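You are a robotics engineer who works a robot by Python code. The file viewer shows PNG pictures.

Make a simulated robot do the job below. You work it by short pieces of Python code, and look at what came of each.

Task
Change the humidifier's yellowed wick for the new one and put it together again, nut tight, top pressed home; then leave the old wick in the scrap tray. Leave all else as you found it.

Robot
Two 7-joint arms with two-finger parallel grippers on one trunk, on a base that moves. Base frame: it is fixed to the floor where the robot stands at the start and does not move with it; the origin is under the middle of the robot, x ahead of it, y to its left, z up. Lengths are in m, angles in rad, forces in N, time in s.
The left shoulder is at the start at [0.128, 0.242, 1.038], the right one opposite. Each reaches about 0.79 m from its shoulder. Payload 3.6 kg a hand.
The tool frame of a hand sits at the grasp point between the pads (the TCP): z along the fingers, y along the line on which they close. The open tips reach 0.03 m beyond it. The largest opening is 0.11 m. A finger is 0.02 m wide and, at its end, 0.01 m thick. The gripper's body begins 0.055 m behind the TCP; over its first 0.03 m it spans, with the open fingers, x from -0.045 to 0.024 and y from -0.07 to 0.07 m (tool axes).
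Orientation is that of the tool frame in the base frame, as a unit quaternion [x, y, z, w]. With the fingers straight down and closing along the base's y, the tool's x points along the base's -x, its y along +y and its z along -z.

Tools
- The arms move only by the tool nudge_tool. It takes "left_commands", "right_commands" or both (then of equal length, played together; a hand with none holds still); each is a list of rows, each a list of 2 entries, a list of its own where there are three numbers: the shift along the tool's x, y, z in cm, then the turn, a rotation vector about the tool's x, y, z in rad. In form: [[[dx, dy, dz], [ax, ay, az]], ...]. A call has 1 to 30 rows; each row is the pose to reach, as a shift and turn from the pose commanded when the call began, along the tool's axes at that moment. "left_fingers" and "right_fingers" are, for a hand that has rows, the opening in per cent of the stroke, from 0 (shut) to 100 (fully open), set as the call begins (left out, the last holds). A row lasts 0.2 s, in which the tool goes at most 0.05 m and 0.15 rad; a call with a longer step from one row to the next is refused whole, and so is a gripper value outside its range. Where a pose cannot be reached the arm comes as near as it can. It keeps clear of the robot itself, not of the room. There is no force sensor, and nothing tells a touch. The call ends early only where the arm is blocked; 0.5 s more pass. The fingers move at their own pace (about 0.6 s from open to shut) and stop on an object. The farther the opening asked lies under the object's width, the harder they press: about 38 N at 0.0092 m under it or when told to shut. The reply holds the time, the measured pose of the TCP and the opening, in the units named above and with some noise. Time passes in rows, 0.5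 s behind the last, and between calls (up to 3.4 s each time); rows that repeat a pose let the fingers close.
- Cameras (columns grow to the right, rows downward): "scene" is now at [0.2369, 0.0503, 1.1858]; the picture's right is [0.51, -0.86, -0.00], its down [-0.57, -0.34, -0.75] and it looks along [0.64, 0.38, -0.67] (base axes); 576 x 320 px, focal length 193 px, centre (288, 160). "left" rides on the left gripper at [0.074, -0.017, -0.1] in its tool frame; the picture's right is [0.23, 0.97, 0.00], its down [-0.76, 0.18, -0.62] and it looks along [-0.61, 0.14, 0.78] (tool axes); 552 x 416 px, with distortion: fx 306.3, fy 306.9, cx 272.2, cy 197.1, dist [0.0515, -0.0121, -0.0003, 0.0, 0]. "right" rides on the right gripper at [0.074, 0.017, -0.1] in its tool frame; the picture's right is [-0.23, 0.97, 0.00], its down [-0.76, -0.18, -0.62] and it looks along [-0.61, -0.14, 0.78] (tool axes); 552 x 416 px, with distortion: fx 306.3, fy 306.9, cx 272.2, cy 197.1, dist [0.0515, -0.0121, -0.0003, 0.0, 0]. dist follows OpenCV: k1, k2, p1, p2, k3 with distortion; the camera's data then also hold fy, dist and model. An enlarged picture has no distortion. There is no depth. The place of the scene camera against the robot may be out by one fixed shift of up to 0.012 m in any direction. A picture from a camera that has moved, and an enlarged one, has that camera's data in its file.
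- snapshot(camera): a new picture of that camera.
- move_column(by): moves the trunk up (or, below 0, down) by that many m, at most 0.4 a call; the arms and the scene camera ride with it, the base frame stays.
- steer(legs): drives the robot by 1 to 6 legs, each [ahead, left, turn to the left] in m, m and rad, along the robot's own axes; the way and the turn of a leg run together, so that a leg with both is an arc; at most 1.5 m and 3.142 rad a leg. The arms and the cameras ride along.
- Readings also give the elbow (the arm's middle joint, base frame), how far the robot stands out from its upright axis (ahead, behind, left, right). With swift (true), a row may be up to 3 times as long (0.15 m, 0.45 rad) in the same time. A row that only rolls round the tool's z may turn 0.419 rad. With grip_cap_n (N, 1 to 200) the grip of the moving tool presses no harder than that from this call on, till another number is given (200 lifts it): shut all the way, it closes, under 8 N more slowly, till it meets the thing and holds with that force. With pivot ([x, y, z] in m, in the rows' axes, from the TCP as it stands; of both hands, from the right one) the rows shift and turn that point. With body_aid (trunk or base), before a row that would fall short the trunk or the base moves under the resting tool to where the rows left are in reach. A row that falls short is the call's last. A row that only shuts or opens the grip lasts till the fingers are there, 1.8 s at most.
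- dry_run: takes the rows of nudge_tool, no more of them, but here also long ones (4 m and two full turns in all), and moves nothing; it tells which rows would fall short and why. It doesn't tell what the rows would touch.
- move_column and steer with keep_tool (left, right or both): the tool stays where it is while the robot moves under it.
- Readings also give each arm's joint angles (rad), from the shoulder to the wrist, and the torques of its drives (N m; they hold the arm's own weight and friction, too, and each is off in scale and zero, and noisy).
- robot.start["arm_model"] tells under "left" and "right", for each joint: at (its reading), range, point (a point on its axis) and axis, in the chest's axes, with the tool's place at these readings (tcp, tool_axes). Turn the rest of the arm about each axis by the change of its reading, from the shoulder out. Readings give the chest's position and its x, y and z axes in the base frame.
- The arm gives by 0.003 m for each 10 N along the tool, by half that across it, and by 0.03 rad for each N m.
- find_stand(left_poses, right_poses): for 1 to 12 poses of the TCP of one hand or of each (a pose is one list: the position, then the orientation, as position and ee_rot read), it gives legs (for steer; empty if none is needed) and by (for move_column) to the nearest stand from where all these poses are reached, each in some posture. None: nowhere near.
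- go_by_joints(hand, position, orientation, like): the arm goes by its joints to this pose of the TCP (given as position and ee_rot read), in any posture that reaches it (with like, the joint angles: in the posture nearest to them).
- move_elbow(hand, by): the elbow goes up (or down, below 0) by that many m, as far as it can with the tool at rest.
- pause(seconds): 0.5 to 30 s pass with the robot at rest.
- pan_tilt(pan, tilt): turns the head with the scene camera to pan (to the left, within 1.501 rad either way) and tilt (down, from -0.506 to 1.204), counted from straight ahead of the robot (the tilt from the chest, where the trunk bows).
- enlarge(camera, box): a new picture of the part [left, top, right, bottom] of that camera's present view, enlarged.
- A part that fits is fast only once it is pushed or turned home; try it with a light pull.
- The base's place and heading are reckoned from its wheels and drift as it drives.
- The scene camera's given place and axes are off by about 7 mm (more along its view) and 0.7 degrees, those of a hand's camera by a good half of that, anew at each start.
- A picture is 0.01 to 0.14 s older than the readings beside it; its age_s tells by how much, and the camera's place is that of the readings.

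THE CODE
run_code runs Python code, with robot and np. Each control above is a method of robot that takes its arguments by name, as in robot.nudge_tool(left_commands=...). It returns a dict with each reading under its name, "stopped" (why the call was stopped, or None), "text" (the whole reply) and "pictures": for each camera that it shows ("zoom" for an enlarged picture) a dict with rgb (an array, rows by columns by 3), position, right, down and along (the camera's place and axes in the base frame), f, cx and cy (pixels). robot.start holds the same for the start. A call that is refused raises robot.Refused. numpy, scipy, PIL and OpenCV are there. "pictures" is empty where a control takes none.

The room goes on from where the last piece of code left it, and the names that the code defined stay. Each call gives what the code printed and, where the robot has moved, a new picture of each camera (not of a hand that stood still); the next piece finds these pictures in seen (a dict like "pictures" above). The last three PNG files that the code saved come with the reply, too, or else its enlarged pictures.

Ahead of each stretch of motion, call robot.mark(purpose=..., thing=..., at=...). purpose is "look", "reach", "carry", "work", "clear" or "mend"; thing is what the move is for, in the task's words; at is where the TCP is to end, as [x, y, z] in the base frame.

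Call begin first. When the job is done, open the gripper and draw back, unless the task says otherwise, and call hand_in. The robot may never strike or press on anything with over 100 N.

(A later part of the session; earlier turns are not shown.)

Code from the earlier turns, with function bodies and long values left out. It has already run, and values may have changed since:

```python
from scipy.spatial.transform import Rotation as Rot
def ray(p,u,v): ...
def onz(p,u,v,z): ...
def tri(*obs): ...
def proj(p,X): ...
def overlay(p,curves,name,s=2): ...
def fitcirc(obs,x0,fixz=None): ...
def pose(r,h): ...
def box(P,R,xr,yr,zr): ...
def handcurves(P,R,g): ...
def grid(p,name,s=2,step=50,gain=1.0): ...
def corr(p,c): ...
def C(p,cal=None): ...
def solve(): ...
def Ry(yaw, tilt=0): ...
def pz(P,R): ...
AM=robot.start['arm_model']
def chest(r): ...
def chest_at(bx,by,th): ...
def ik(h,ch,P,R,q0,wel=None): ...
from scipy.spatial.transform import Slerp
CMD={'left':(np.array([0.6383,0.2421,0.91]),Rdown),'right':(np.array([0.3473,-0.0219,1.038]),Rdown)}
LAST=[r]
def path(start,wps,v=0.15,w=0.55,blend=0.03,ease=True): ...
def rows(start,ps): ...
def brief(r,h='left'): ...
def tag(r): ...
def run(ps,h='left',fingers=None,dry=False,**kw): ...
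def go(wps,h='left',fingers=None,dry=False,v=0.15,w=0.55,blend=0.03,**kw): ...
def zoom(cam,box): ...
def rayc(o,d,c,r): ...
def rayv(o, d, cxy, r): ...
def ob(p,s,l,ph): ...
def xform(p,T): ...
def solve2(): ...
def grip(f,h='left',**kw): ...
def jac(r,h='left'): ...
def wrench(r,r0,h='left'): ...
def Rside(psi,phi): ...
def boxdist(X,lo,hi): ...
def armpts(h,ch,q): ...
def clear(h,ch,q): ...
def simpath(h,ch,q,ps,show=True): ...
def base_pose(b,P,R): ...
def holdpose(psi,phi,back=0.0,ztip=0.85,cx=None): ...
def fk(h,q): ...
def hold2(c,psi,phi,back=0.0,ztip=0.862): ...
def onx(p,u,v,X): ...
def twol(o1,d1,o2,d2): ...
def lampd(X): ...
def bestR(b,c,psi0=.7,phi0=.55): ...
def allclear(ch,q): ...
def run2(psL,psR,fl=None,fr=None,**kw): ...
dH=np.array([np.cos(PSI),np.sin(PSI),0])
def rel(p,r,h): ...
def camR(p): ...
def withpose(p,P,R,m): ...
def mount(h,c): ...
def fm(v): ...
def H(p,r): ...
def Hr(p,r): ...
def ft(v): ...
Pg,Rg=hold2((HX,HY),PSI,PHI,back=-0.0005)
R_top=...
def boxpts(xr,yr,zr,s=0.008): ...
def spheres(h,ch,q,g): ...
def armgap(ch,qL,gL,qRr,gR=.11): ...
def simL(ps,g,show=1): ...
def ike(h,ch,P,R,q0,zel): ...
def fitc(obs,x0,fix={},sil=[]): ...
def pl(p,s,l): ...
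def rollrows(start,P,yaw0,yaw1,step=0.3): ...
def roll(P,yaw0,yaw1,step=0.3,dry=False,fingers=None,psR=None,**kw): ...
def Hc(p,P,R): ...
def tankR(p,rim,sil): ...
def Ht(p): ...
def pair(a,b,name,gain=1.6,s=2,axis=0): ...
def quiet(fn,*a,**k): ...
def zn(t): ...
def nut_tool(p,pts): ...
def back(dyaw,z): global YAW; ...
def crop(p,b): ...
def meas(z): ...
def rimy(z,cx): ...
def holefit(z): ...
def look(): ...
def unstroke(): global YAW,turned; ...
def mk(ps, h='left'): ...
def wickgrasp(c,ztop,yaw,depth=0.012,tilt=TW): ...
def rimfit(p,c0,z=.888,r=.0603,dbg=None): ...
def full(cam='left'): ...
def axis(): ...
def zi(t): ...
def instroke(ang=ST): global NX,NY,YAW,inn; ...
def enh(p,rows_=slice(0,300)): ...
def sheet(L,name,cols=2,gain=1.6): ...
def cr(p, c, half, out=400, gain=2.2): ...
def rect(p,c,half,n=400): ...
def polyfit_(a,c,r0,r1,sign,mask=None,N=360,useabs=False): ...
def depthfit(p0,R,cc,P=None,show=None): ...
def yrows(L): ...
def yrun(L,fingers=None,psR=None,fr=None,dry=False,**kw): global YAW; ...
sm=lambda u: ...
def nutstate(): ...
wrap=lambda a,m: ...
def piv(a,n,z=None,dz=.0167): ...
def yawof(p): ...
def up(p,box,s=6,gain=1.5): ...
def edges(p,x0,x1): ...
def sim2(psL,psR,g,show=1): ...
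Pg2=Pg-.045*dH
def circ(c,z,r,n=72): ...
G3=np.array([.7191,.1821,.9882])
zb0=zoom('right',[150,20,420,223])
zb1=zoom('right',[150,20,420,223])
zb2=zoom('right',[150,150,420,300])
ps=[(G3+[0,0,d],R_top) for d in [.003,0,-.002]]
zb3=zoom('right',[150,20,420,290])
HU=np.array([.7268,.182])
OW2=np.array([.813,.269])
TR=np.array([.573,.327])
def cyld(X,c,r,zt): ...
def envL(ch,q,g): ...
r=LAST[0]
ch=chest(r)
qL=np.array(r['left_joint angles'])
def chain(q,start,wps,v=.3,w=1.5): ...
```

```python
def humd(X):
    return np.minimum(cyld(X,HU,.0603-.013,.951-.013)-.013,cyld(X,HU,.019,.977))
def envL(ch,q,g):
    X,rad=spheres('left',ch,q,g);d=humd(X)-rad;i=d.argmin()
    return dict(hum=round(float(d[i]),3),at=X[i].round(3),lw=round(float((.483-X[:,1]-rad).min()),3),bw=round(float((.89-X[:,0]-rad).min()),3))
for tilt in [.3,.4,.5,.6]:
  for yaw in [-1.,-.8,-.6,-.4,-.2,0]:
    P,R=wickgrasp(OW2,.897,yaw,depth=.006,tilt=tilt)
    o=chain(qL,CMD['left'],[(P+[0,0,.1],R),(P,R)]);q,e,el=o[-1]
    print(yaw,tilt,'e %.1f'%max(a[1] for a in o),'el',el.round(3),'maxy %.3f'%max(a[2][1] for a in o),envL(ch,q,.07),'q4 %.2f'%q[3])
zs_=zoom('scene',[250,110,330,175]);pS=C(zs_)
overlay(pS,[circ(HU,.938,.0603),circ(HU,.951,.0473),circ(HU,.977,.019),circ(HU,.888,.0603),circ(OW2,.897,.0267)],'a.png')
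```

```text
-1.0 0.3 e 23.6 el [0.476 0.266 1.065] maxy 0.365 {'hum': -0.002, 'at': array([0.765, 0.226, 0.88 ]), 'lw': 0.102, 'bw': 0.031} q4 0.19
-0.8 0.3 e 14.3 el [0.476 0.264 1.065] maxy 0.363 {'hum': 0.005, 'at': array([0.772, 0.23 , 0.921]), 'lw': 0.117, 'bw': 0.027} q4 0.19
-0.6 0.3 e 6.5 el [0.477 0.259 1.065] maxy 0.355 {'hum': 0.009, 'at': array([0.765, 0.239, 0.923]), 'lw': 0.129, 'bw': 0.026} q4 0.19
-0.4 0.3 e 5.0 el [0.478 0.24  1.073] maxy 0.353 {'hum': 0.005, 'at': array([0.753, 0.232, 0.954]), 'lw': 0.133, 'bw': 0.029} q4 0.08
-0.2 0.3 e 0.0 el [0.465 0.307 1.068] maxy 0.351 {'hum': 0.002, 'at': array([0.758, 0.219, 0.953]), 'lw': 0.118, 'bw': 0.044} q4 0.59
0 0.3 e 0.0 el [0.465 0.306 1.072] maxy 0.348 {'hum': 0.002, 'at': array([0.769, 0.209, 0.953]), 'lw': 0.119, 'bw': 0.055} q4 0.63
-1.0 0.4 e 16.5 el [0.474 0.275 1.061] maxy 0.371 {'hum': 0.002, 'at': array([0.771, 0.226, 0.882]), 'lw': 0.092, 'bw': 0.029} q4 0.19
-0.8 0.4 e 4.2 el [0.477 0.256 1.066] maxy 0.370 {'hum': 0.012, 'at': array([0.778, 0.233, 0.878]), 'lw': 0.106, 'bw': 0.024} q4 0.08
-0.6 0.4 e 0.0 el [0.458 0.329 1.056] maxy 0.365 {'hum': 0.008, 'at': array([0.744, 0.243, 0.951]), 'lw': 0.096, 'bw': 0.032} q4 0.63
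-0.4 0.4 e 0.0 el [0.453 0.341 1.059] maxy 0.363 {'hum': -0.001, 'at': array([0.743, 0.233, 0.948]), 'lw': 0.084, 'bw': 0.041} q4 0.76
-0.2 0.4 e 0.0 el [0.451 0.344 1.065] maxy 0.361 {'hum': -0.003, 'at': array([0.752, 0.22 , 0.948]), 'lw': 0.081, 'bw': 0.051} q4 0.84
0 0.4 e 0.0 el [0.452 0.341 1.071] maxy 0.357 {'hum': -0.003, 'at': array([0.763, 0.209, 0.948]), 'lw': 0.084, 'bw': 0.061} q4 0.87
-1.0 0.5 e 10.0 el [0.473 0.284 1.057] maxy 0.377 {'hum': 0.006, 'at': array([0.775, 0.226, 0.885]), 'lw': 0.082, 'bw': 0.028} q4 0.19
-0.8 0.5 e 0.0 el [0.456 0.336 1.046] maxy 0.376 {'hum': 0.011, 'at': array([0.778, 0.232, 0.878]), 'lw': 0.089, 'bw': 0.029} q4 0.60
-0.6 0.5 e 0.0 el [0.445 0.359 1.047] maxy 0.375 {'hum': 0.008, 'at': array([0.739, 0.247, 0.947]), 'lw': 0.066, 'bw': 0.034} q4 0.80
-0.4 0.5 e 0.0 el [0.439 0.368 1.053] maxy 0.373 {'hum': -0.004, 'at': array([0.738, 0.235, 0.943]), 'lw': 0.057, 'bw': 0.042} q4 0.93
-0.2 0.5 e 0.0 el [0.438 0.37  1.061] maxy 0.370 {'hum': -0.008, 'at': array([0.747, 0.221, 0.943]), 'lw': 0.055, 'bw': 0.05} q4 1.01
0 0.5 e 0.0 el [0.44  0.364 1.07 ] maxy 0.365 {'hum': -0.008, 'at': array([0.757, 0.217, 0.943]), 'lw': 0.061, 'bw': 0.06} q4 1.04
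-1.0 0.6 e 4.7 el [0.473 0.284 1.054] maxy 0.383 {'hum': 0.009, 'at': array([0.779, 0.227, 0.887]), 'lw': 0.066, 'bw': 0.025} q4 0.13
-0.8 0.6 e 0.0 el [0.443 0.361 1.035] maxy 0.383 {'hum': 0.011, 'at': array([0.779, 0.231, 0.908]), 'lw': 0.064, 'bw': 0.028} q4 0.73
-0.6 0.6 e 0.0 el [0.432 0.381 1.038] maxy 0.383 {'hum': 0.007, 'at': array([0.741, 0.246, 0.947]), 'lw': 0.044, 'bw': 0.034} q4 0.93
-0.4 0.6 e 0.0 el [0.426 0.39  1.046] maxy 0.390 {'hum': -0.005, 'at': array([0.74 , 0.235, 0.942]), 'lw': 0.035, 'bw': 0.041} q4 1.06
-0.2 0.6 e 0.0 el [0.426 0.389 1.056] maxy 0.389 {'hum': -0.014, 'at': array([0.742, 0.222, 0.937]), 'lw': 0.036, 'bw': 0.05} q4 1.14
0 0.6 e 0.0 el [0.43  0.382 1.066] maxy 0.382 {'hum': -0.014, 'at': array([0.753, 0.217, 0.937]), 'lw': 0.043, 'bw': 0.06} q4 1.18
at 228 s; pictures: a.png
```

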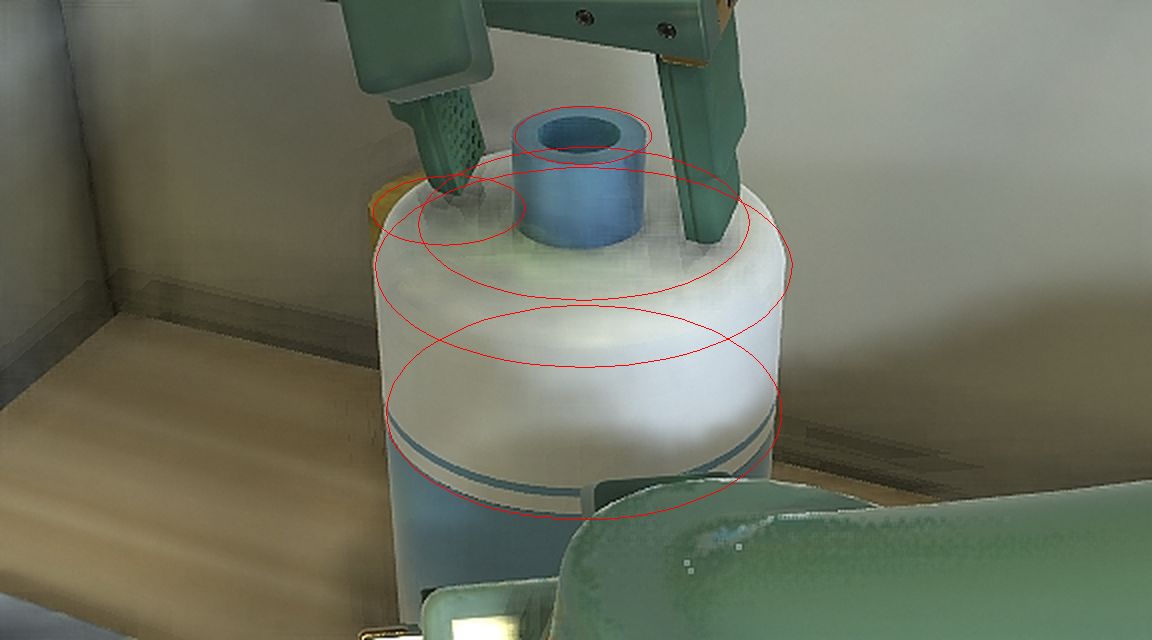

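```python
print(np.round(AM['left']['range'],2).tolist())
qR=np.array(r['right_joint angles'])
for d,dy,dz in [(.06,0,.03),(.08,0,.04),(.1,0,.05),(.08,-.02,.03),(.1,-.02,.02)]:
    Pr=Pg2-d*dH+[0,dy,dz];q=qR
    for P,R in path(CMD['right'],[(Pr,Rg)],v=.1):q,e,el=ik('right',ch,P,R,q)
    print(Pr,round(e,1),allclear(ch,q),q.round(2))
YG,TG=-.72,.5
Pw,Rw=wickgrasp(OW2,.897,YG,depth=.007,tilt=TG)
Ppre=Pw+[-.012,.012,.045]
o=chain(qL,CMD['left'],[(CMD['left'][0]+[0,0,.035],R_top),(Ppre+[-.03,0,.07],Rw),(Ppre,Rw)]);q0=o[-1][0];print('free',q0.round(2),o[-1][2])
for zel in [o[-1][2][2],1.11,1.13,1.15,1.17]:
    qq=q0
    for z_ in np.linspace(o[-1][2][2],zel,6): qq,e,el=ike('left',ch,Ppre,Rw,qq,z_)
    for yt in [0,.5,1.]:
        Pt,Rt=wickgrasp(TR,.901,yt,depth=.007,tilt=TG)
        Pm,Rm_=wickgrasp([.74,.32],.95,YG*.6+yt*.4,depth=.007,tilt=TG)
        oo=chain(qq,(Ppre,Rw),[(Pw,Rw),(Pw+[-.005,.01,.05],Rw),(Pm,Rm_),(Pt+[0,0,.05],Rt),(Pt,Rt)],v=.15,w=.6)
        print('zel %.3f e %.1f'%(zel,e),el.round(3),'yt',yt,'e %.1f'%max(a[1] for a in oo),'lw',min(envL(ch,a[0],.06)['lw'] for a in oo),oo[-1][2].round(3),oo[-1][0].round(2))
```

```text
[[-1.15, 2.97], [-0.4, 2.57], [-2.57, 2.57], [0.03, 2.51], [-2.86, 2.86], [-2.86, 2.86], [-3.0, 3.0]]
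[0.5882 0.103  0.9022] 0.0 ([0.141, 0.088, 0.109], 0.108, array([ 0.475, -0.232,  1.142]), array([0.455, 0.027, 1.014])) [ 2.25 -0.01 -1.99  1.86 -2.73  1.22 -1.66]
[0.5708 0.0931 0.9122] 0.0 ([0.148, 0.093, 0.106], 0.096, array([ 0.471, -0.239,  1.155]), array([0.438, 0.017, 1.024])) [ 2.29  0.01 -1.97  1.95 -2.73  1.26 -1.64]
[0.5534 0.0831 0.9222] 0.0 ([0.154, 0.098, 0.103], 0.085, array([ 0.467, -0.246,  1.167]), array([0.42 , 0.007, 1.034])) [ 2.33  0.03 -1.96  2.03 -2.72  1.31 -1.62]
[0.5708 0.0731 0.9022] 0.0 ([0.146, 0.076, 0.084], 0.103, array([ 0.474, -0.256,  1.151]), array([ 0.438, -0.003,  1.014])) [ 2.28  0.06 -2.    2.01 -2.78  1.27 -1.61]
[0.5534 0.0631 0.8922] 0.0 ([0.156, 0.066, 0.07], 0.082, array([ 0.466, -0.246,  1.169]), array([ 0.42 , -0.013,  1.004])) [ 2.35  0.03 -2.08  2.08 -2.81  1.26 -1.47]
free [ 1.95  0.57 -1.41  0.75  2.2  -1.59 -0.1 ] [0.4418 0.3623 1.0662]
zel 1.066 e 0.0 [0.442 0.362 1.066] yt 0 e 0.0 lw -0.088 [0.253 0.513 1.055] [ 2.05  1.36 -1.64  2.19  1.74 -1.54  1.29]
zel 1.066 e 0.0 [0.442 0.362 1.066] yt 0.5 e 0.0 lw -0.071 [0.294 0.496 1.078] [ 2.2   1.2  -1.82  2.19  1.76 -1.8   2.04]
zel 1.066 e 0.0 [0.442 0.362 1.066] yt 1.0 e 0.0 lw -0.039 [0.337 0.464 1.12 ] [ 2.37  0.99 -2.05  2.08  1.96 -1.96  2.65]
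zel 1.110 e 0.0 [0.437 0.357 1.11 ] yt 0 e 0.0 lw -0.079 [0.249 0.504 1.121] [ 2.81  1.24 -2.52  2.19  1.72 -1.24  1.25]
zel 1.110 e 0.0 [0.437 0.357 1.11 ] yt 0.5 e 0.0 lw -0.048 [0.29  0.473 1.163] [ 2.77  1.03 -2.52  2.19  1.72 -1.4   1.97]
zel 1.110 e 0.0 [0.437 0.357 1.11 ] yt 1.0 e 0.0 lw -0.004 [0.332 0.429 1.195] [ 2.72  0.8  -2.52  2.08  1.93 -1.55  2.52]
zel 1.130 e 0.0 [0.437 0.345 1.13 ] yt 0 e 0.0 lw -0.079 [0.249 0.504 1.121] [ 2.81  1.24 -2.52  2.19  1.72 -1.24  1.25]
zel 1.130 e 0.0 [0.437 0.345 1.13 ] yt 0.5 e 0.0 lw -0.048 [0.29  0.473 1.163] [ 2.77  1.03 -2.52  2.19  1.72 -1.4   1.97]
zel 1.130 e 0.0 [0.437 0.345 1.13 ] yt 1.0 e 0.0 lw -0.004 [0.332 0.429 1.195] [ 2.72  0.8  -2.52  2.08  1.93 -1.55  2.52]
zel 1.150 e 0.0 [0.44  0.323 1.15 ] yt 0 e 0.0 lw -0.079 [0.249 0.504 1.121] [ 2.81  1.24 -2.52  2.19  1.72 -1.24  1.25]
zel 1.150 e 0.0 [0.44  0.323 1.15 ] yt 0.5 e 0.0 lw -0.048 [0.29  0.473 1.163] [ 2.77  1.03 -2.52  2.19  1.72 -1.4   1.97]
zel 1.150 e 0.0 [0.44  0.323 1.15 ] yt 1.0 e 0.0 lw -0.004 [0.332 0.429 1.195] [ 2.72  0.8  -2.52  2.08  1.93 -1.55  2.52]
zel 1.170 e 0.2 [0.448 0.279 1.163] yt 0 e 0.0 lw -0.079 [0.249 0.504 1.121] [ 2.81  1.24 -2.52  2.19  1.72 -1.24  1.25]
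zel 1.170 e 0.2 [0.448 0.279 1.163] yt 0.5 e 0.0 lw -0.048 [0.29  0.473 1.163] [ 2.77  1.03 -2.52  2.19  1.72 -1.4   1.97]
zel 1.170 e 0.2 [0.448 0.279 1.163] yt 1.0 e 0.0 lw -0.004 [0.332 0.429 1.195] [ 2.72  0.8  -2.52  2.08  1.93 -1.55  2.52]
at 228 s; pictures: none, as the robot has not moved
```

```python
print(r['text'])
TR2=np.array([.585,.313])
def tabd(ch,q):
    X,rad=spheres('left',ch,q,.06);X=X[-46:];rad=rad[-46:]
    a=np.maximum(.373-X[:,0],0);b=np.maximum(X[:,2]-.8,0);return round(float((np.hypot(a,b)-rad).min()),3)
for zel in [1.066,1.11,1.14,1.0,.96,.93]:
    qq=q0
    for z_ in np.linspace(1.066,zel,8): qq,e,el=ike('left',ch,Ppre,Rw,qq,z_)
    for yt in ([1.2,1.35] if zel>1.05 else [0,.6,1.2]):
        Pt,Rt=wickgrasp(TR2,.901,yt,depth=.007,tilt=TG)
        Pm,Rm_=wickgrasp([.74,.325],.975,YG*.45+yt*.55,depth=.007,tilt=TG)
        oo=chain(qq,(Ppre,Rw),[(Pw,Rw),(Pw+[-.005,.01,.06],Rw),(Pm,Rm_),(Pt+[.03,0,.06],Rt),(Pt+[0,0,.04],Rt),(Pt,Rt)],v=.15,w=.6)
        E=[envL(ch,a[0],.06) for a in oo]
        print('zel %.3f e %.1f'%(zel,e),el.round(3),'yt',yt,'e %.1f'%max(a[1] for a in oo),'lw',min(a['lw'] for a in E),'hum',min(a['hum'] for a in E),'tab',min(tabd(ch,a[0]) for a in oo),oo[-1][2].round(3),oo[-1][0].round(2))
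for d,dy in [(.15,0),(.2,0),(.24,0),(.2,-.04),(.15,-.06)]:
    ch2=(ch[0]+[-d,dy,0],ch[1])
    for yt in [-.3,.3,.8]:
        Pt,Rt=wickgrasp(TR2,.901,yt,depth=.007,tilt=TG)
        oo=chain(q0,(Ppre,Rw),[(Pt+[d,-dy,.05],Rt),(Pt+[d,-dy,0],Rt)],v=.15,w=.6)
        print(d,dy,yt,'e %.1f'%max(a[1] for a in oo),(oo[-1][2]+[-d,dy,0]).round(3),envL(ch2,oo[-1][0],.06)['lw'])
```

```text
time: 227.7
left_position: [0.718, 0.1828, 0.9866]
left_ee_rot: [0.003, 0.98, -0.001, 0.2]
left_finger_gap: 0.0682
left_joint angles: [2.234, 0.595, -1.737, 1.438, 2.059, -1.635, 1.304]
left_joint torques: [14.55, 0.22, 9.56, -0.38, -0.27, -0.1, 0.06]
left_elbow: [0.4236, 0.3708, 1.1318]
right_position: [0.6403, 0.1334, 0.874]
right_ee_rot: [-0.23, 0.862, 0.115, 0.438]
right_finger_gap: 0.1097
right_joint angles: [2.129, -0.098, -2.011, 1.578, -2.681, 1.07, -1.744]
right_joint torques: [14.34, 3.22, 7.63, -1.11, -0.74, -0.04, 0.02]
right_elbow: [0.4804, -0.2038, 1.1032]
left joints allow a turn about the tool's z of: [4.538, -2.094]
trunk travel left (down, up): [-0.158, 0.605]
robot x, y, heading: [0.0446, -0.0325, 0.03]
stands out: [0.697, 0.304, 0.464, 0.3]
chest position: [0.1565, -0.0302, 1.046]
chest axes: [[0.953, 0.0264, -0.3018], [-0.0277, 0.9996, -0.0002], [0.3017, 0.0085, 0.9534]]
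head pan, tilt: [0.379, 0.62]
zel 1.066 e 0.0 [0.442 0.362 1.066] yt 1.2 e 0.0 lw -0.006 hum 0.016 tab 0.179 [0.364 0.431 1.149] [ 2.44  0.83 -2.18  1.96  2.07 -1.91  2.83]
zel 1.066 e 0.0 [0.442 0.362 1.066] yt 1.35 e 0.0 lw 0.007 hum 0.016 tab 0.179 [0.373 0.417 1.16 ] [ 2.47  0.76 -2.23  1.9   2.15 -1.92  2.94]
zel 1.110 e 0.0 [0.437 0.357 1.11 ] yt 1.2 e 0.0 lw 0.03 hum 0.016 tab 0.179 [0.359 0.395 1.208] [ 2.68  0.66 -2.52  1.96  2.07 -1.57  2.68]
zel 1.110 e 0.0 [0.437 0.357 1.11 ] yt 1.35 e 0.0 lw 0.041 hum 0.016 tab 0.179 [0.369 0.384 1.209] [ 2.65  0.62 -2.52  1.9   2.16 -1.62  2.8 ]
zel 1.140 e 0.0 [0.438 0.336 1.14 ] yt 1.2 e 0.0 lw 0.03 hum 0.016 tab 0.179 [0.359 0.395 1.208] [ 2.68  0.66 -2.52  1.96  2.07 -1.57  2.68]
zel 1.140 e 0.0 [0.438 0.336 1.14 ] yt 1.35 e 0.0 lw 0.041 hum 0.016 tab 0.179 [0.369 0.384 1.209] [ 2.65  0.62 -2.52  1.9   2.16 -1.62  2.8 ]
zel 1.000 e 0.0 [0.465 0.304 1.   ] yt 0 e 0.0 lw -0.039 hum 0.016 tab 0.065 [0.305 0.458 0.902] [ 0.97  0.91 -0.27  2.16  1.87 -2.36  1.51]
zel 1.000 e 0.0 [0.465 0.304 1.   ] yt 0.6 e 0.0 lw -0.04 hum 0.016 tab 0.079 [0.336 0.464 0.962] [ 1.35  0.98 -0.8   2.14  1.96 -2.54  2.41]
zel 1.000 e 0.0 [0.465 0.304 1.   ] yt 1.2 e 0.0 lw -0.02 hum 0.016 tab 0.077 [0.368 0.445 1.1  ] [ 2.19  0.9  -1.85  1.96  2.11 -2.2   2.95]
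zel 0.960 e 0.9 [0.47  0.285 0.995] yt 0 e 0.0 lw -0.021 hum 0.016 tab 0.034 [0.317 0.431 0.872] [ 0.92  0.77 -0.15  2.16  1.96 -2.61  1.6 ]
zel 0.960 e 0.9 [0.47  0.285 0.995] yt 0.6 e 20.5 lw 0.089 hum 0.016 tab -0.016 [0.393 0.121 0.842] [ 1.06 -0.35  0.38  2.13  0.45 -2.81  0.98]
zel 0.960 e 0.9 [0.47  0.285 0.995] yt 1.2 e 15.4 lw 0.09 hum 0.016 tab -0.009 [0.398 0.118 0.849] [ 1.08 -0.35  0.28  1.96  0.16 -2.81  1.56]
zel 0.930 e 1.5 [0.469 0.285 0.994] yt 0 e 0.0 lw -0.021 hum 0.016 tab 0.034 [0.317 0.431 0.872] [ 0.92  0.77 -0.15  2.16  1.96 -2.61  1.6 ]
zel 0.930 e 1.5 [0.469 0.285 0.994] yt 0.6 e 20.5 lw 0.089 hum 0.016 tab -0.016 [0.393 0.121 0.842] [ 1.06 -0.35  0.38  2.13  0.45 -2.81  0.98]
zel 0.930 e 1.5 [0.469 0.285 0.994] yt 1.2 e 15.4 lw 0.09 hum 0.016 tab -0.009 [0.398 0.118 0.849] [ 1.08 -0.35  0.28  1.96  0.16 -2.81  1.56]
0.15 0 -0.3 e 0.0 [0.222 0.449 1.054] -0.024
0.15 0 0.3 e 0.0 [0.24  0.43  1.079] -0.005
0.15 0 0.8 e 0.0 [0.268 0.39  1.102] 0.035
0.2 0 -0.3 e 0.0 [0.21  0.411 1.054] 0.014
0.2 0 0.3 e 0.0 [0.222 0.392 1.077] 0.033
0.2 0 0.8 e 0.0 [0.246 0.347 1.091] 0.078
0.24 0 -0.3 e 0.0 [0.202 0.363 1.054] 0.062
0.24 0 0.3 e 0.0 [0.208 0.349 1.072] 0.076
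0.24 0 0.8 e 0.0 [0.23  0.288 1.074] 0.125
0.2 -0.04 -0.3 e 0.0 [0.204 0.378 1.052] 0.047
0.2 -0.04 0.3 e 0.0 [0.212 0.365 1.073] 0.06
0.2 -0.04 0.8 e 0.0 [0.238 0.324 1.086] 0.101
0.15 -0.06 -0.3 e 0.0 [0.208 0.401 1.05 ] 0.024
0.15 -0.06 0.3 e 0.0 [0.221 0.389 1.071] 0.036
0.15 -0.06 0.8 e 0.0 [0.25  0.356 1.091] 0.069
at 228 s; pictures: none, as the robot has not moved
```

```python
TR2=np.array([.577,.322])
def report(ps,q,ch_,g,qr,tag_):
    out=[]
    for P,R in ps:
        q,e,el=ik('left',ch_,P,R,q);E=envL(ch_,q,g);out.append((e,el[1],E['hum'],E['bw'],armgap(ch_,q,g,qr)[0]))
    o=np.array(out);print(tag_,len(ps),'e %.1f ely %.3f hum %.3f bw %.3f gap %.3f'%(o[:,0].max(),o[:,1].max(),o[:,2].min(),o[:,3].min(),o[:,4].min()),q.round(2));return q
P0,R0=CMD['left'];Rs=Slerp([0,1],Rot.concatenate([R0,Rw]))
Ppre=Pw+[-.008,.008,.04]
psA=path(CMD['left'],[(P0+[0,0,.036],R0),(np.array([.775,.262,1.025]),Rs([.8])[0]),(Ppre+[-.004,.002,.035],Rw),(Ppre,Rw)],v=.13,w=.6,blend=.02)
qa=report(psA[:3],qL,ch,.068,qR,'rise');qa=report(psA[3:],qa,ch,.068,qR,'approach')
qb=report(path(psA[-1],[(Pw,Rw)],v=.06),qa,ch,.066,qR,'down')
for d,yt in [(.2,.7),(.18,.9),(.16,1.1)]:
    bk=d*np.array([np.cos(.03),np.sin(.03),0])
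    Pt,Rt=wickgrasp(TR2,.901,yt,depth=.007,tilt=TG)
    Pm,Rm_=wickgrasp([.808,.285],.965,YG+.35,depth=.007,tilt=TG)
    Pm2,Rm2=wickgrasp([.80,.30],.975,.35,depth=.007,tilt=TG)
    psC=path((Pw,Rw),[(Pw+[-.002,.006,.045],Rw),(Pm,Rm_),(Pm2,Rm2),(Pt+bk+[0,0,.07],Rt)],v=.12,w=.65,blend=.02)
    qc=report(psC,qb,ch,.053,qR,'carry')
    print('  steer hum',min(envL((ch[0]-bk*u,ch[1]),qc,.053)['hum'] for u in np.linspace(0,1,11)))
    report(path((Pt+[0,0,.07],Rt),[(Pt,Rt)],v=.08),qc,(ch[0]-bk,ch[1]),.066,qR,'set')
run(psA+path(psA[-1],[(Pw,Rw)],v=.06),dry=True)
```

```text
rise 3 e 0.0 ely 0.366 hum 0.009 bw 0.138 gap 0.073 [ 2.26  0.58 -1.69  1.33  2.13 -1.69  1.17]
approach 9 e 0.0 ely 0.376 hum 0.012 bw 0.039 gap 0.111 [ 1.94  0.54 -1.4   0.73  2.19 -1.58 -0.11]
down 6 e 0.0 ely 0.356 hum 0.013 bw 0.032 gap 0.136 [ 1.88  0.51 -1.41  0.69  2.15 -1.49 -0.17]
carry 15 e 0.0 ely 0.373 hum 0.017 bw 0.034 gap 0.121 [ 2.21  0.57 -1.84  1.07  1.92 -1.7   1.69]
  steer hum 0.039
set 7 e 0.0 ely 0.365 hum 0.092 bw 0.269 gap 0.088 [ 2.1   0.6  -1.88  1.14  1.8  -1.57  1.72]
carry 17 e 0.0 ely 0.374 hum 0.017 bw 0.034 gap 0.111 [ 2.25  0.56 -1.92  1.12  1.99 -1.8   1.97]
  steer hum 0.032
set 7 e 0.0 ely 0.363 hum 0.087 bw 0.263 gap 0.079 [ 2.14  0.58 -1.95  1.19  1.86 -1.67  2.  ]
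carry 18 e 0.0 ely 0.374 hum 0.017 bw 0.034 gap 0.107 [ 2.29  0.53 -2.    1.15  2.09 -1.9   2.23]
  steer hum 0.03
set 7 e 0.0 ely 0.358 hum 0.077 bw 0.257 gap 0.076 [ 2.19  0.56 -2.02  1.22  1.96 -1.76  2.26]
18 rows; every row is in reach
at 228 s; pictures: scene
```

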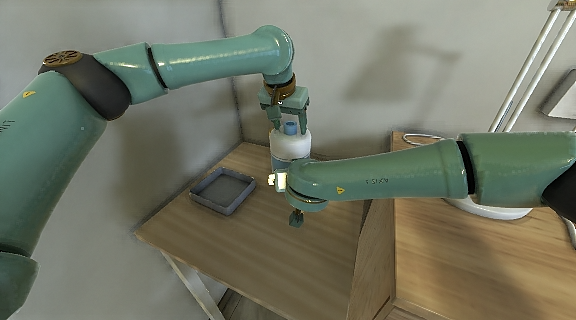

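```python
psA=path(CMD['left'],[(P0+[0,0,.048],R0),(np.array([.778,.265,1.03]),Rs([.8])[0]),(Ppre+[-.003,.003,.035],Rw),(Ppre,Rw)],v=.13,w=.6,blend=.018)
qa=report(psA[2:],qL,ch,.068,qR,'approach')
robot.mark(purpose="reach",thing="old wick",at=[float(a) for a in Pw])
r=run(psA)
zC_=zoom('left',[130,0,450,240]);pC=Hc(zC_,*CMD['left'])
overlay(pC,[circ(OW2,.897,.0267),circ(OW2,.80,.0267),circ(HU,.888,.0603)],'a.png')
```

```text
approach 11 e 0.0 ely 0.374 hum 0.013 bw 0.039 gap 0.101 [ 1.94  0.54 -1.4   0.73  2.19 -1.58 -0.11]
t 230.7 stopped None P [0.7968 0.2828 0.9449] err mm [-2.1  0.4 -0. ] rot err [-0.004 -0.006  0.   ] gap 0.0682
  q [1.946, 0.565, -1.388, 0.766, 2.185, -1.587, -0.087] tau [16.72, 0.36, 6.88, 1.59, -0.02, 0.32, 0.14] elbow [0.4435, 0.3637, 1.0639] chest [0.1564, -0.0292, 1.0438]
["left joints allow a turn about the tool's z of: [2.967, -3.316]"]
at 231 s; pictures: scene, left, a.png
```

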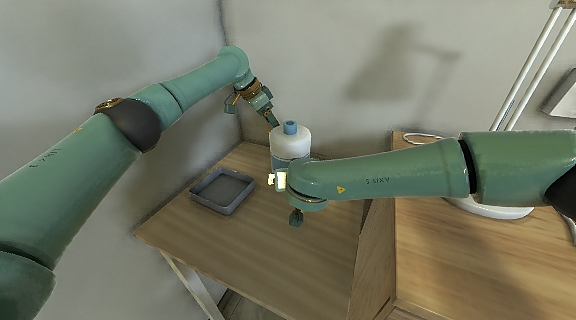

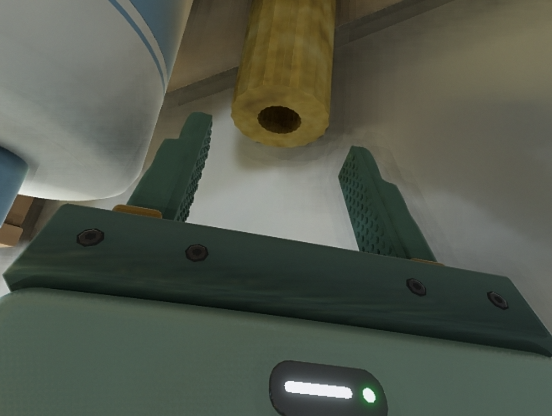

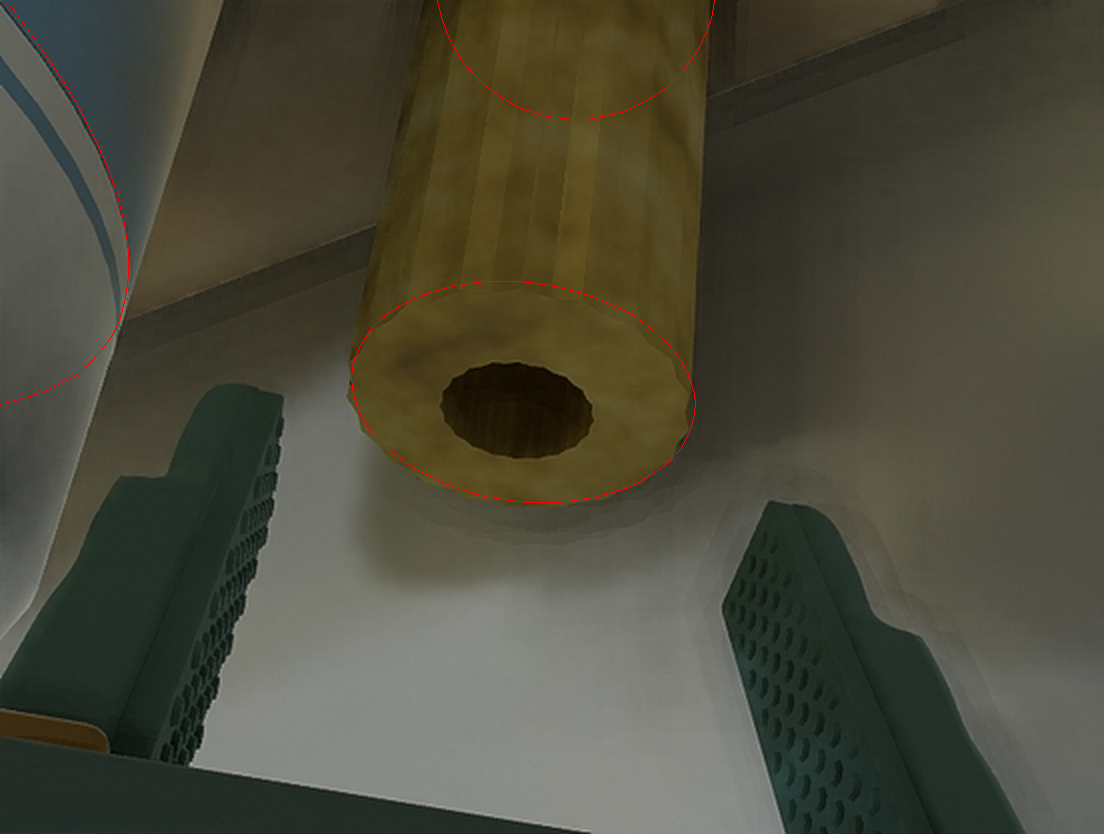

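```python
z0=zoom('left',[0,100,280,311]);T_=Ht(z0)
s_=z0['rgb'].shape[1]/280
for yy in [-.06,-.065,-.07]:
    print(yy,proj(T_,np.array([[.024,yy,-.055],[.024,yy,-.07],[.024,yy,-.085]])).round(0).tolist())
grid(z0,'a.png',2,1.5)
for hw in [.06,.065,.07]:
    B=boxpts((-.045,.024),(-hw,hw),(-.085,-.055));X=Pw+Rw.apply(B);print(hw,humd(X).min().round(4),(.89-X[:,0].max()).round(3))
```

```text
-0.06 [[68.0, 187.0], [-34.0, 292.0], [-193.0, 456.0]]
-0.065 [[17.0, 178.0], [-97.0, 283.0], [-277.0, 447.0]]
-0.07 [[-35.0, 169.0], [-162.0, 273.0], [-363.0, 438.0]]
0.06 0.0126 0.034
0.065 0.0092 0.03
0.07 0.0058 0.027
at 231 s; pictures: a.png
```

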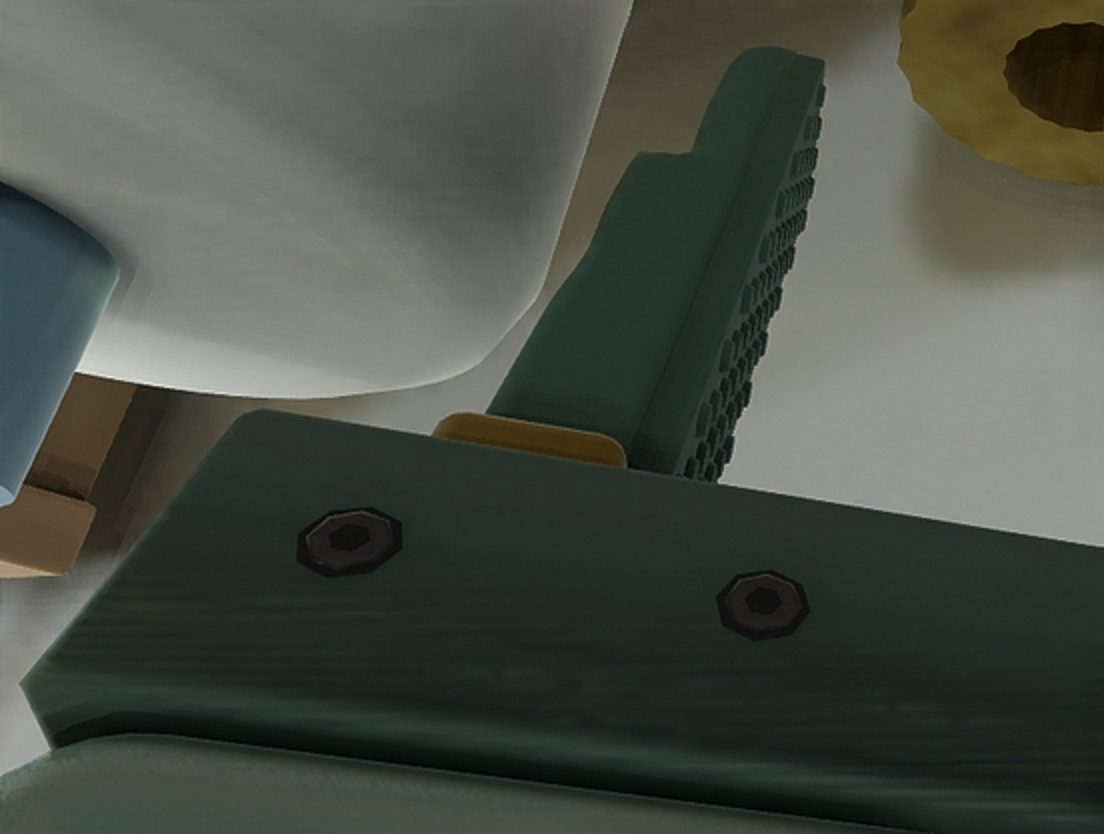

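```python
Pw2=Pw+[-.0003,-.0004,-.001]
r=go([(Pw2,Rw)],v=.07)
r=grip(0,grip_cap_n=14)
zD_=zoom('left',[130,0,450,240]);grid(zD_,'a.png',2,1.6)
```

```text
t 232.3 stopped None P [0.8059 0.2751 0.9047] err mm [-0.7  1.1  0.8] rot err [-0.004 -0.004  0.003] gap 0.0682
  q [1.874, 0.534, -1.408, 0.735, 2.149, -1.482, -0.152] tau [15.96, 0.55, 6.76, 1.85, 0.0, 0.32, 0.09] elbow [0.4471, 0.3532, 1.0462] chest [0.157, -0.0307, 1.0466]
["left joints allow a turn about the tool's z of: [2.793, -3.316]"]
t 234.2 stopped None P [0.8052 0.2755 0.9047] err mm [-1.4  1.5  0.8] rot err [-0.004 -0.003  0.004] gap 0.052
  q [1.874, 0.534, -1.407, 0.733, 2.147, -1.484, -0.152] tau [17.11, 0.52, 7.16, 1.86, 0.09, 0.2, 0.08] elbow [0.4468, 0.3553, 1.0443] chest [0.1569, -0.0308, 1.0466]
["left joints allow a turn about the tool's z of: [2.793, -3.316]"]
at 234 s; pictures: scene, left, a.png
```

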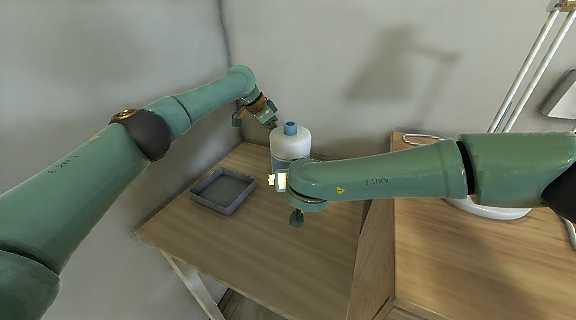

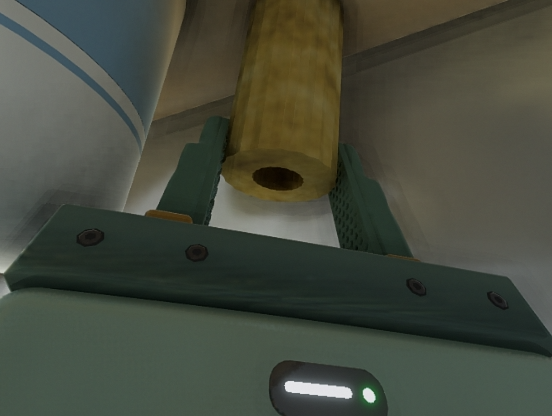

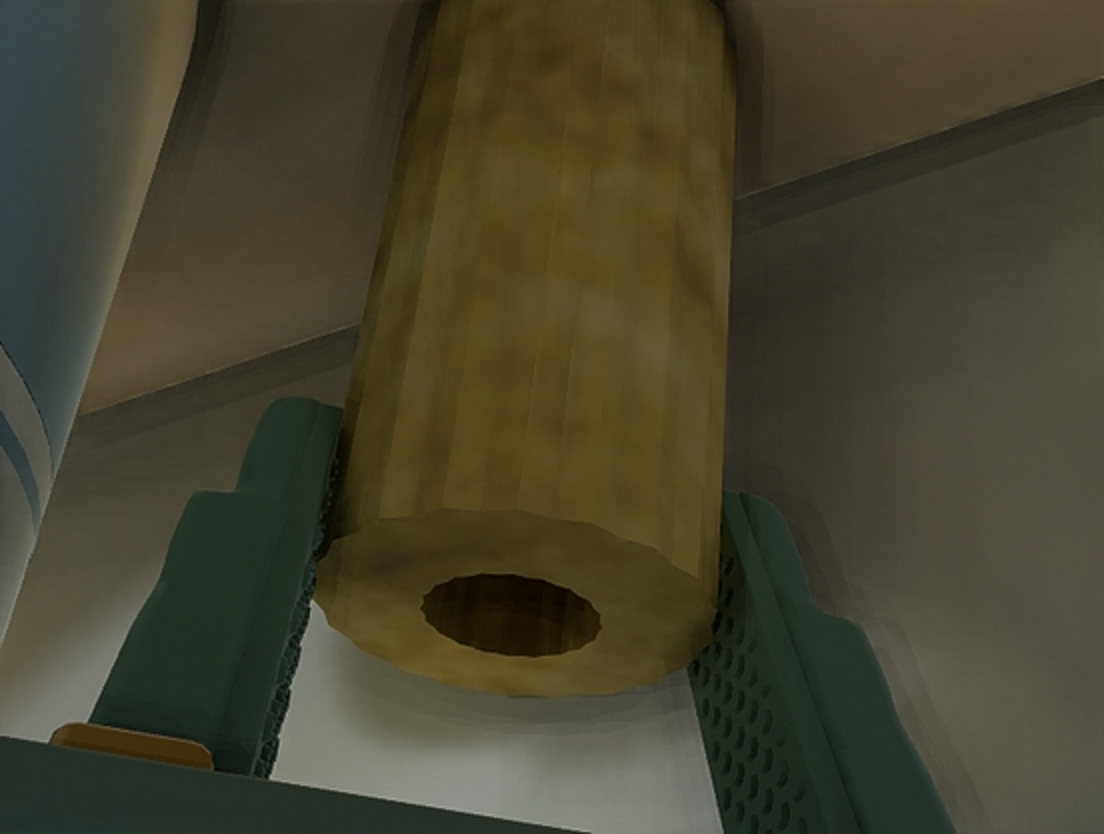

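```python
d,yt=.18,.9
bk=d*np.array([np.cos(.03),np.sin(.03),0])
Pt,Rt=wickgrasp(TR2,.901,yt,depth=.008,tilt=TG)
Pm,Rm_=wickgrasp([.808,.285],.965,YG+.35,depth=.008,tilt=TG)
Pm2,Rm2=wickgrasp([.80,.30],.975,.35,depth=.008,tilt=TG)
psC=path(CMD['left'],[(Pw2+[-.002,.006,.045],Rw),(Pm,Rm_),(Pm2,Rm2),(Pt+bk+[0,0,.07],Rt)],v=.12,w=.65,blend=.02)
robot.mark(purpose="carry",thing="old wick",at=[float(a) for a in Pt])
r=run(psC)
zE_=zoom('left',[130,0,450,240]);grid(zE_,'a.png',2,1.6)
assert r['stopped'] is None and r['left_finger_gap']>.049 and r['left_elbow'][1]<.39
r=robot.steer(legs=[[-d,0,0]]);LAST[0]=r;print(r['text'])
for h in ['left','right']:CMD[h]=pose(r,h)
```

```text
t 238.0 stopped None P [0.7498 0.3223 0.9794] err mm [-2.1  1.3  1.5] rot err [0.004 0.001 0.002] gap 0.052
  q [2.264, 0.56, -1.934, 1.138, 1.995, -1.803, 1.974] tau [15.19, -0.88, 8.06, -0.85, -0.35, -0.38, 0.09] elbow [0.4286, 0.3631, 1.1373] chest [0.1569, -0.0297, 1.046]
["left joints allow a turn about the tool's z of: [5.061, -1.047]"]
time: 239.8
left_position: [0.5681, 0.3176, 0.9798]
left_ee_rot: [-0.422, 0.872, 0.106, 0.224]
left_finger_gap: 0.052
left_joint angles: [2.264, 0.565, -1.93, 1.145, 1.99, -1.796, 1.976]
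left_joint torques: [14.94, -0.37, 8.16, -0.45, -0.5, -0.11, 0.11]
left_elbow: [0.2453, 0.3586, 1.1355]
right_position: [0.4576, 0.1282, 0.8737]
right_ee_rot: [-0.23, 0.86, 0.116, 0.439]
right_finger_gap: 0.1097
right_joint angles: [2.131, -0.096, -2.011, 1.581, -2.69, 1.072, -1.738]
right_joint torques: [13.33, 3.14, 7.46, -1.45, -0.68, -0.12, -0.02]
right_elbow: [0.2996, -0.2105, 1.1042]
trunk travel left (down, up): [-0.159, 0.604]
robot x, y, heading: [-0.1353, -0.0356, 0.023]
stands out: [0.754, 0.303, 0.46, 0.3]
chest position: [-0.0255, -0.033, 1.0453]
chest axes: [[0.953, 0.0252, -0.3018], [-0.0264, 0.9997, -0.0001], [0.3017, 0.0081, 0.9534]]
head pan, tilt: [0.379, 0.62]
at 240 s; pictures: scene, right, left, a.png
```

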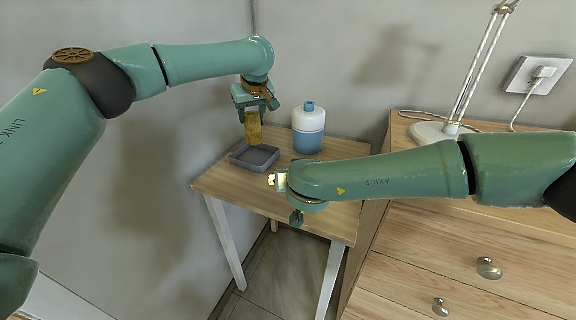

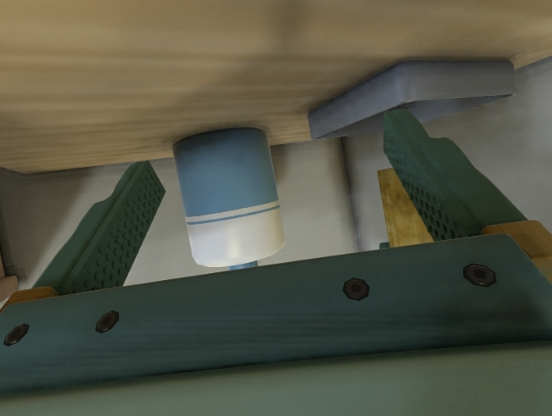

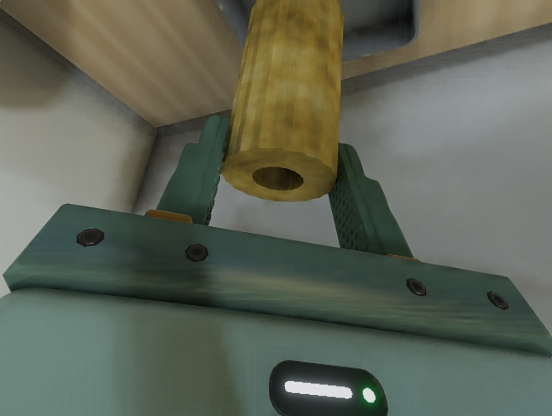

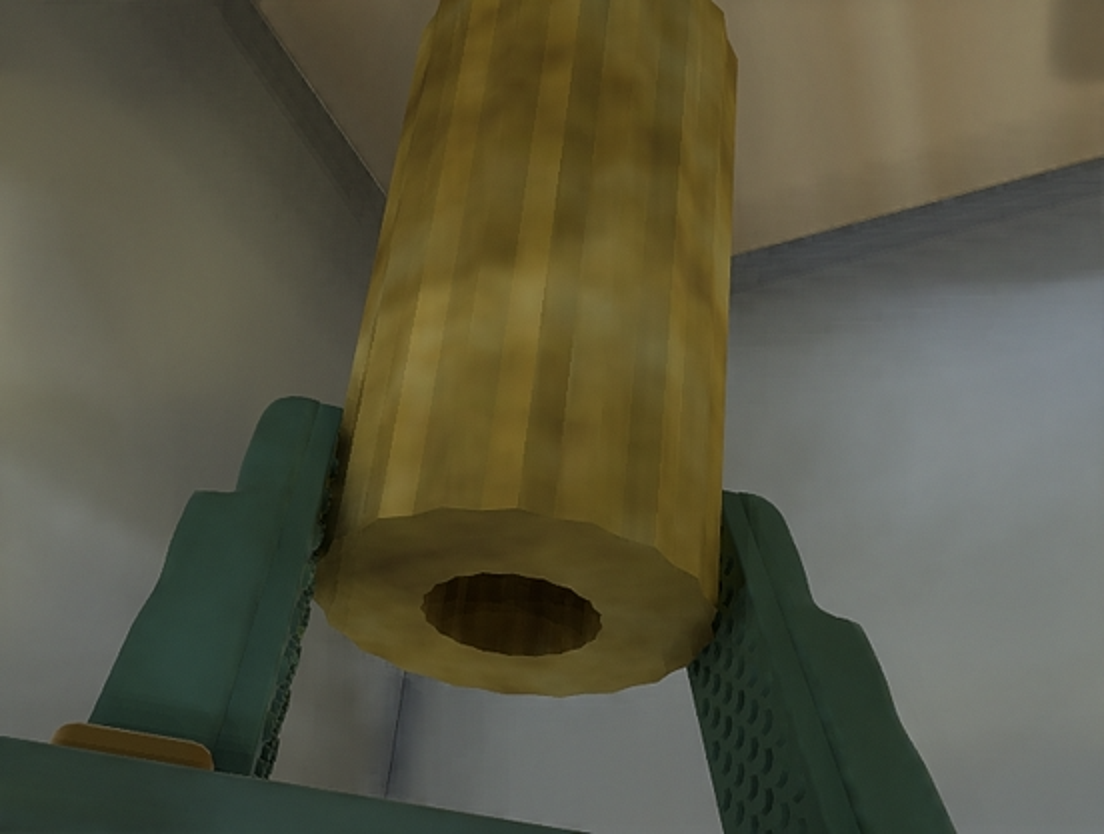

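```python
zs_=zoom('scene',[215,85,335,185]);pS=C(zs_)
tray=np.array([(0.515,0.395),(0.507,0.265),(0.632,0.260),(0.639,0.389),(0.515,0.395)])
wc=CMD['left'][0]+CMD['left'][1].apply([0,0,.017]);print(wc)
cur=[np.c_[tray,np.full(5,.831)],circ(wc,wc[2]+.008-.0985,.0267),circ(wc,.805,.0267)]
overlay(pS,cur,'a.png')
zr_=zoom('right',[280,20,540,260]);overlay(Hc(zr_,*CMD['right']),cur,'b.png')
```

```text
[0.5732 0.324  0.9649]
at 240 s; pictures: a.png, b.png
```

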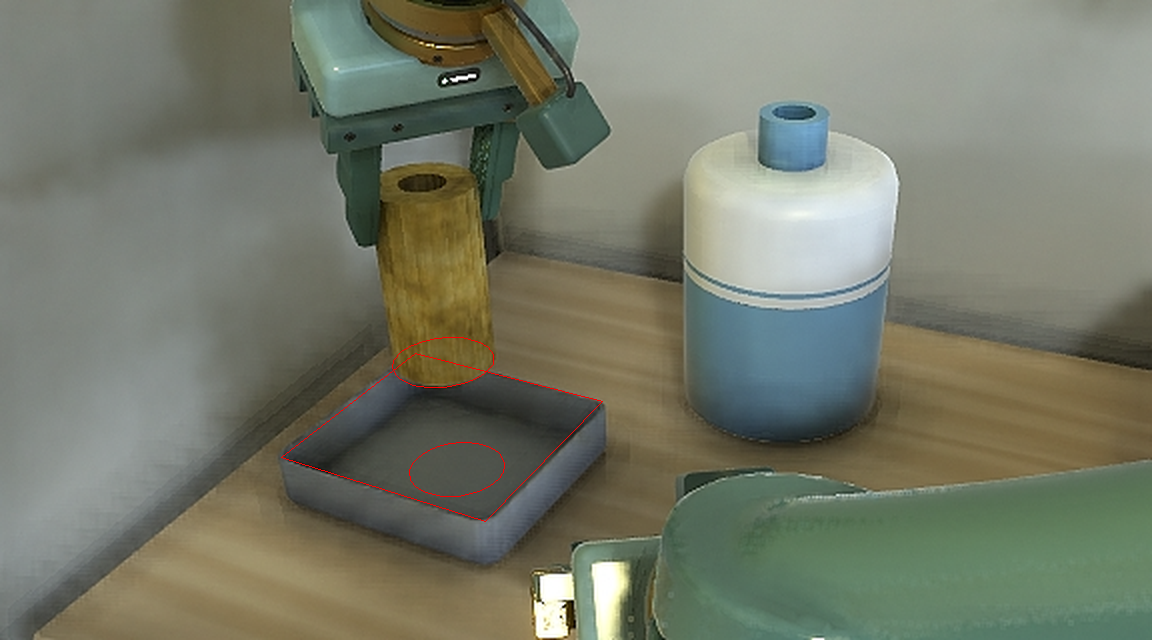

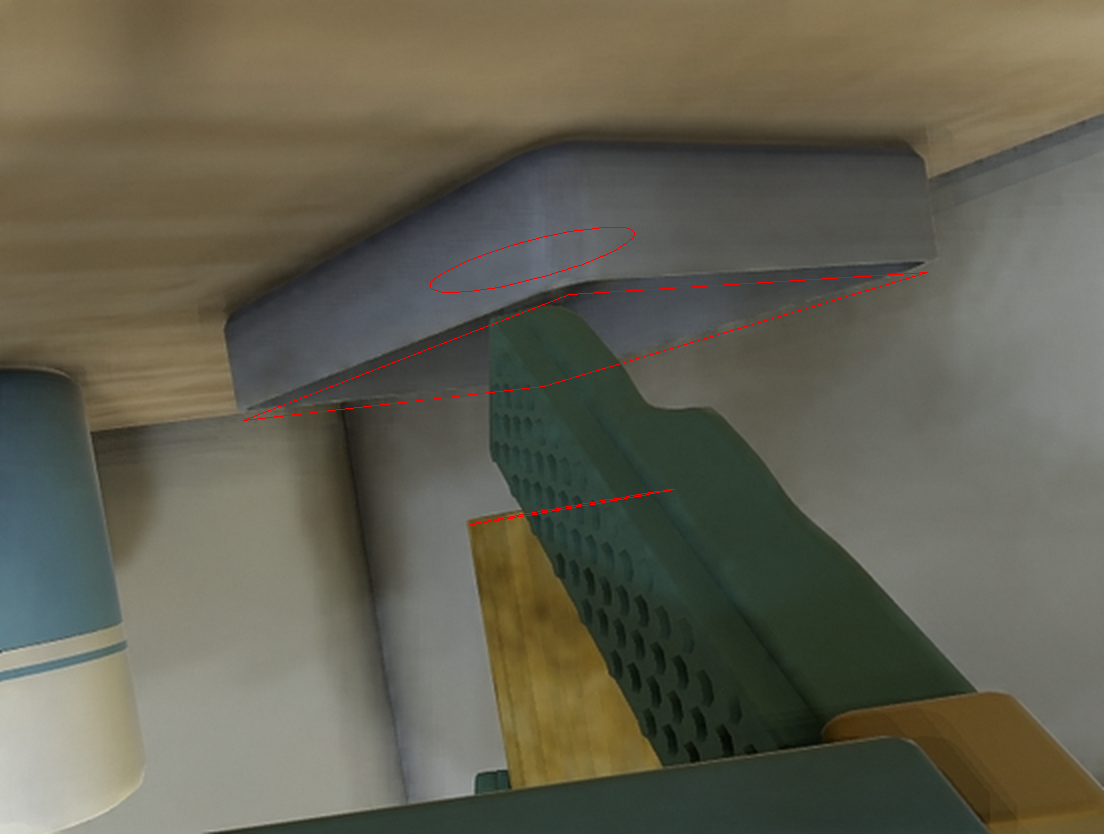

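```python
P1,R1=CMD['left'];Pt=np.r_[P1[:2],.9062]
robot.mark(purpose="carry",thing="old wick",at=[float(a) for a in Pt])
ps=path(CMD['left'],[(Pt+[0,0,.004],R1)],v=.08)+[(Pt+[0,0,.0015],R1),(Pt,R1)]
r=run(ps)
zs_=zoom('scene',[220,115,290,180]);grid(zs_,'a.png',2,1.3)
zF_=zoom('left',[130,0,450,240]);pair(zE_,zF_,'b.png',1.4)
```

```text
t 241.7 stopped None P [0.5696 0.3163 0.909 ] err mm [ 1.5 -1.3  2.8] rot err [ 0.001 -0.002 -0.   ] gap 0.052
  q [2.149, 0.593, -1.944, 1.213, 1.855, -1.669, 2.014] tau [12.43, -0.6, 6.27, 0.33, 0.06, -0.11, 0.18] elbow [0.2489, 0.3634, 1.1023] chest [-0.025, -0.0332, 1.0454]
["left joints allow a turn about the tool's z of: [5.061, -1.047]"]
at 242 s; pictures: scene, left, a.png, b.png
```

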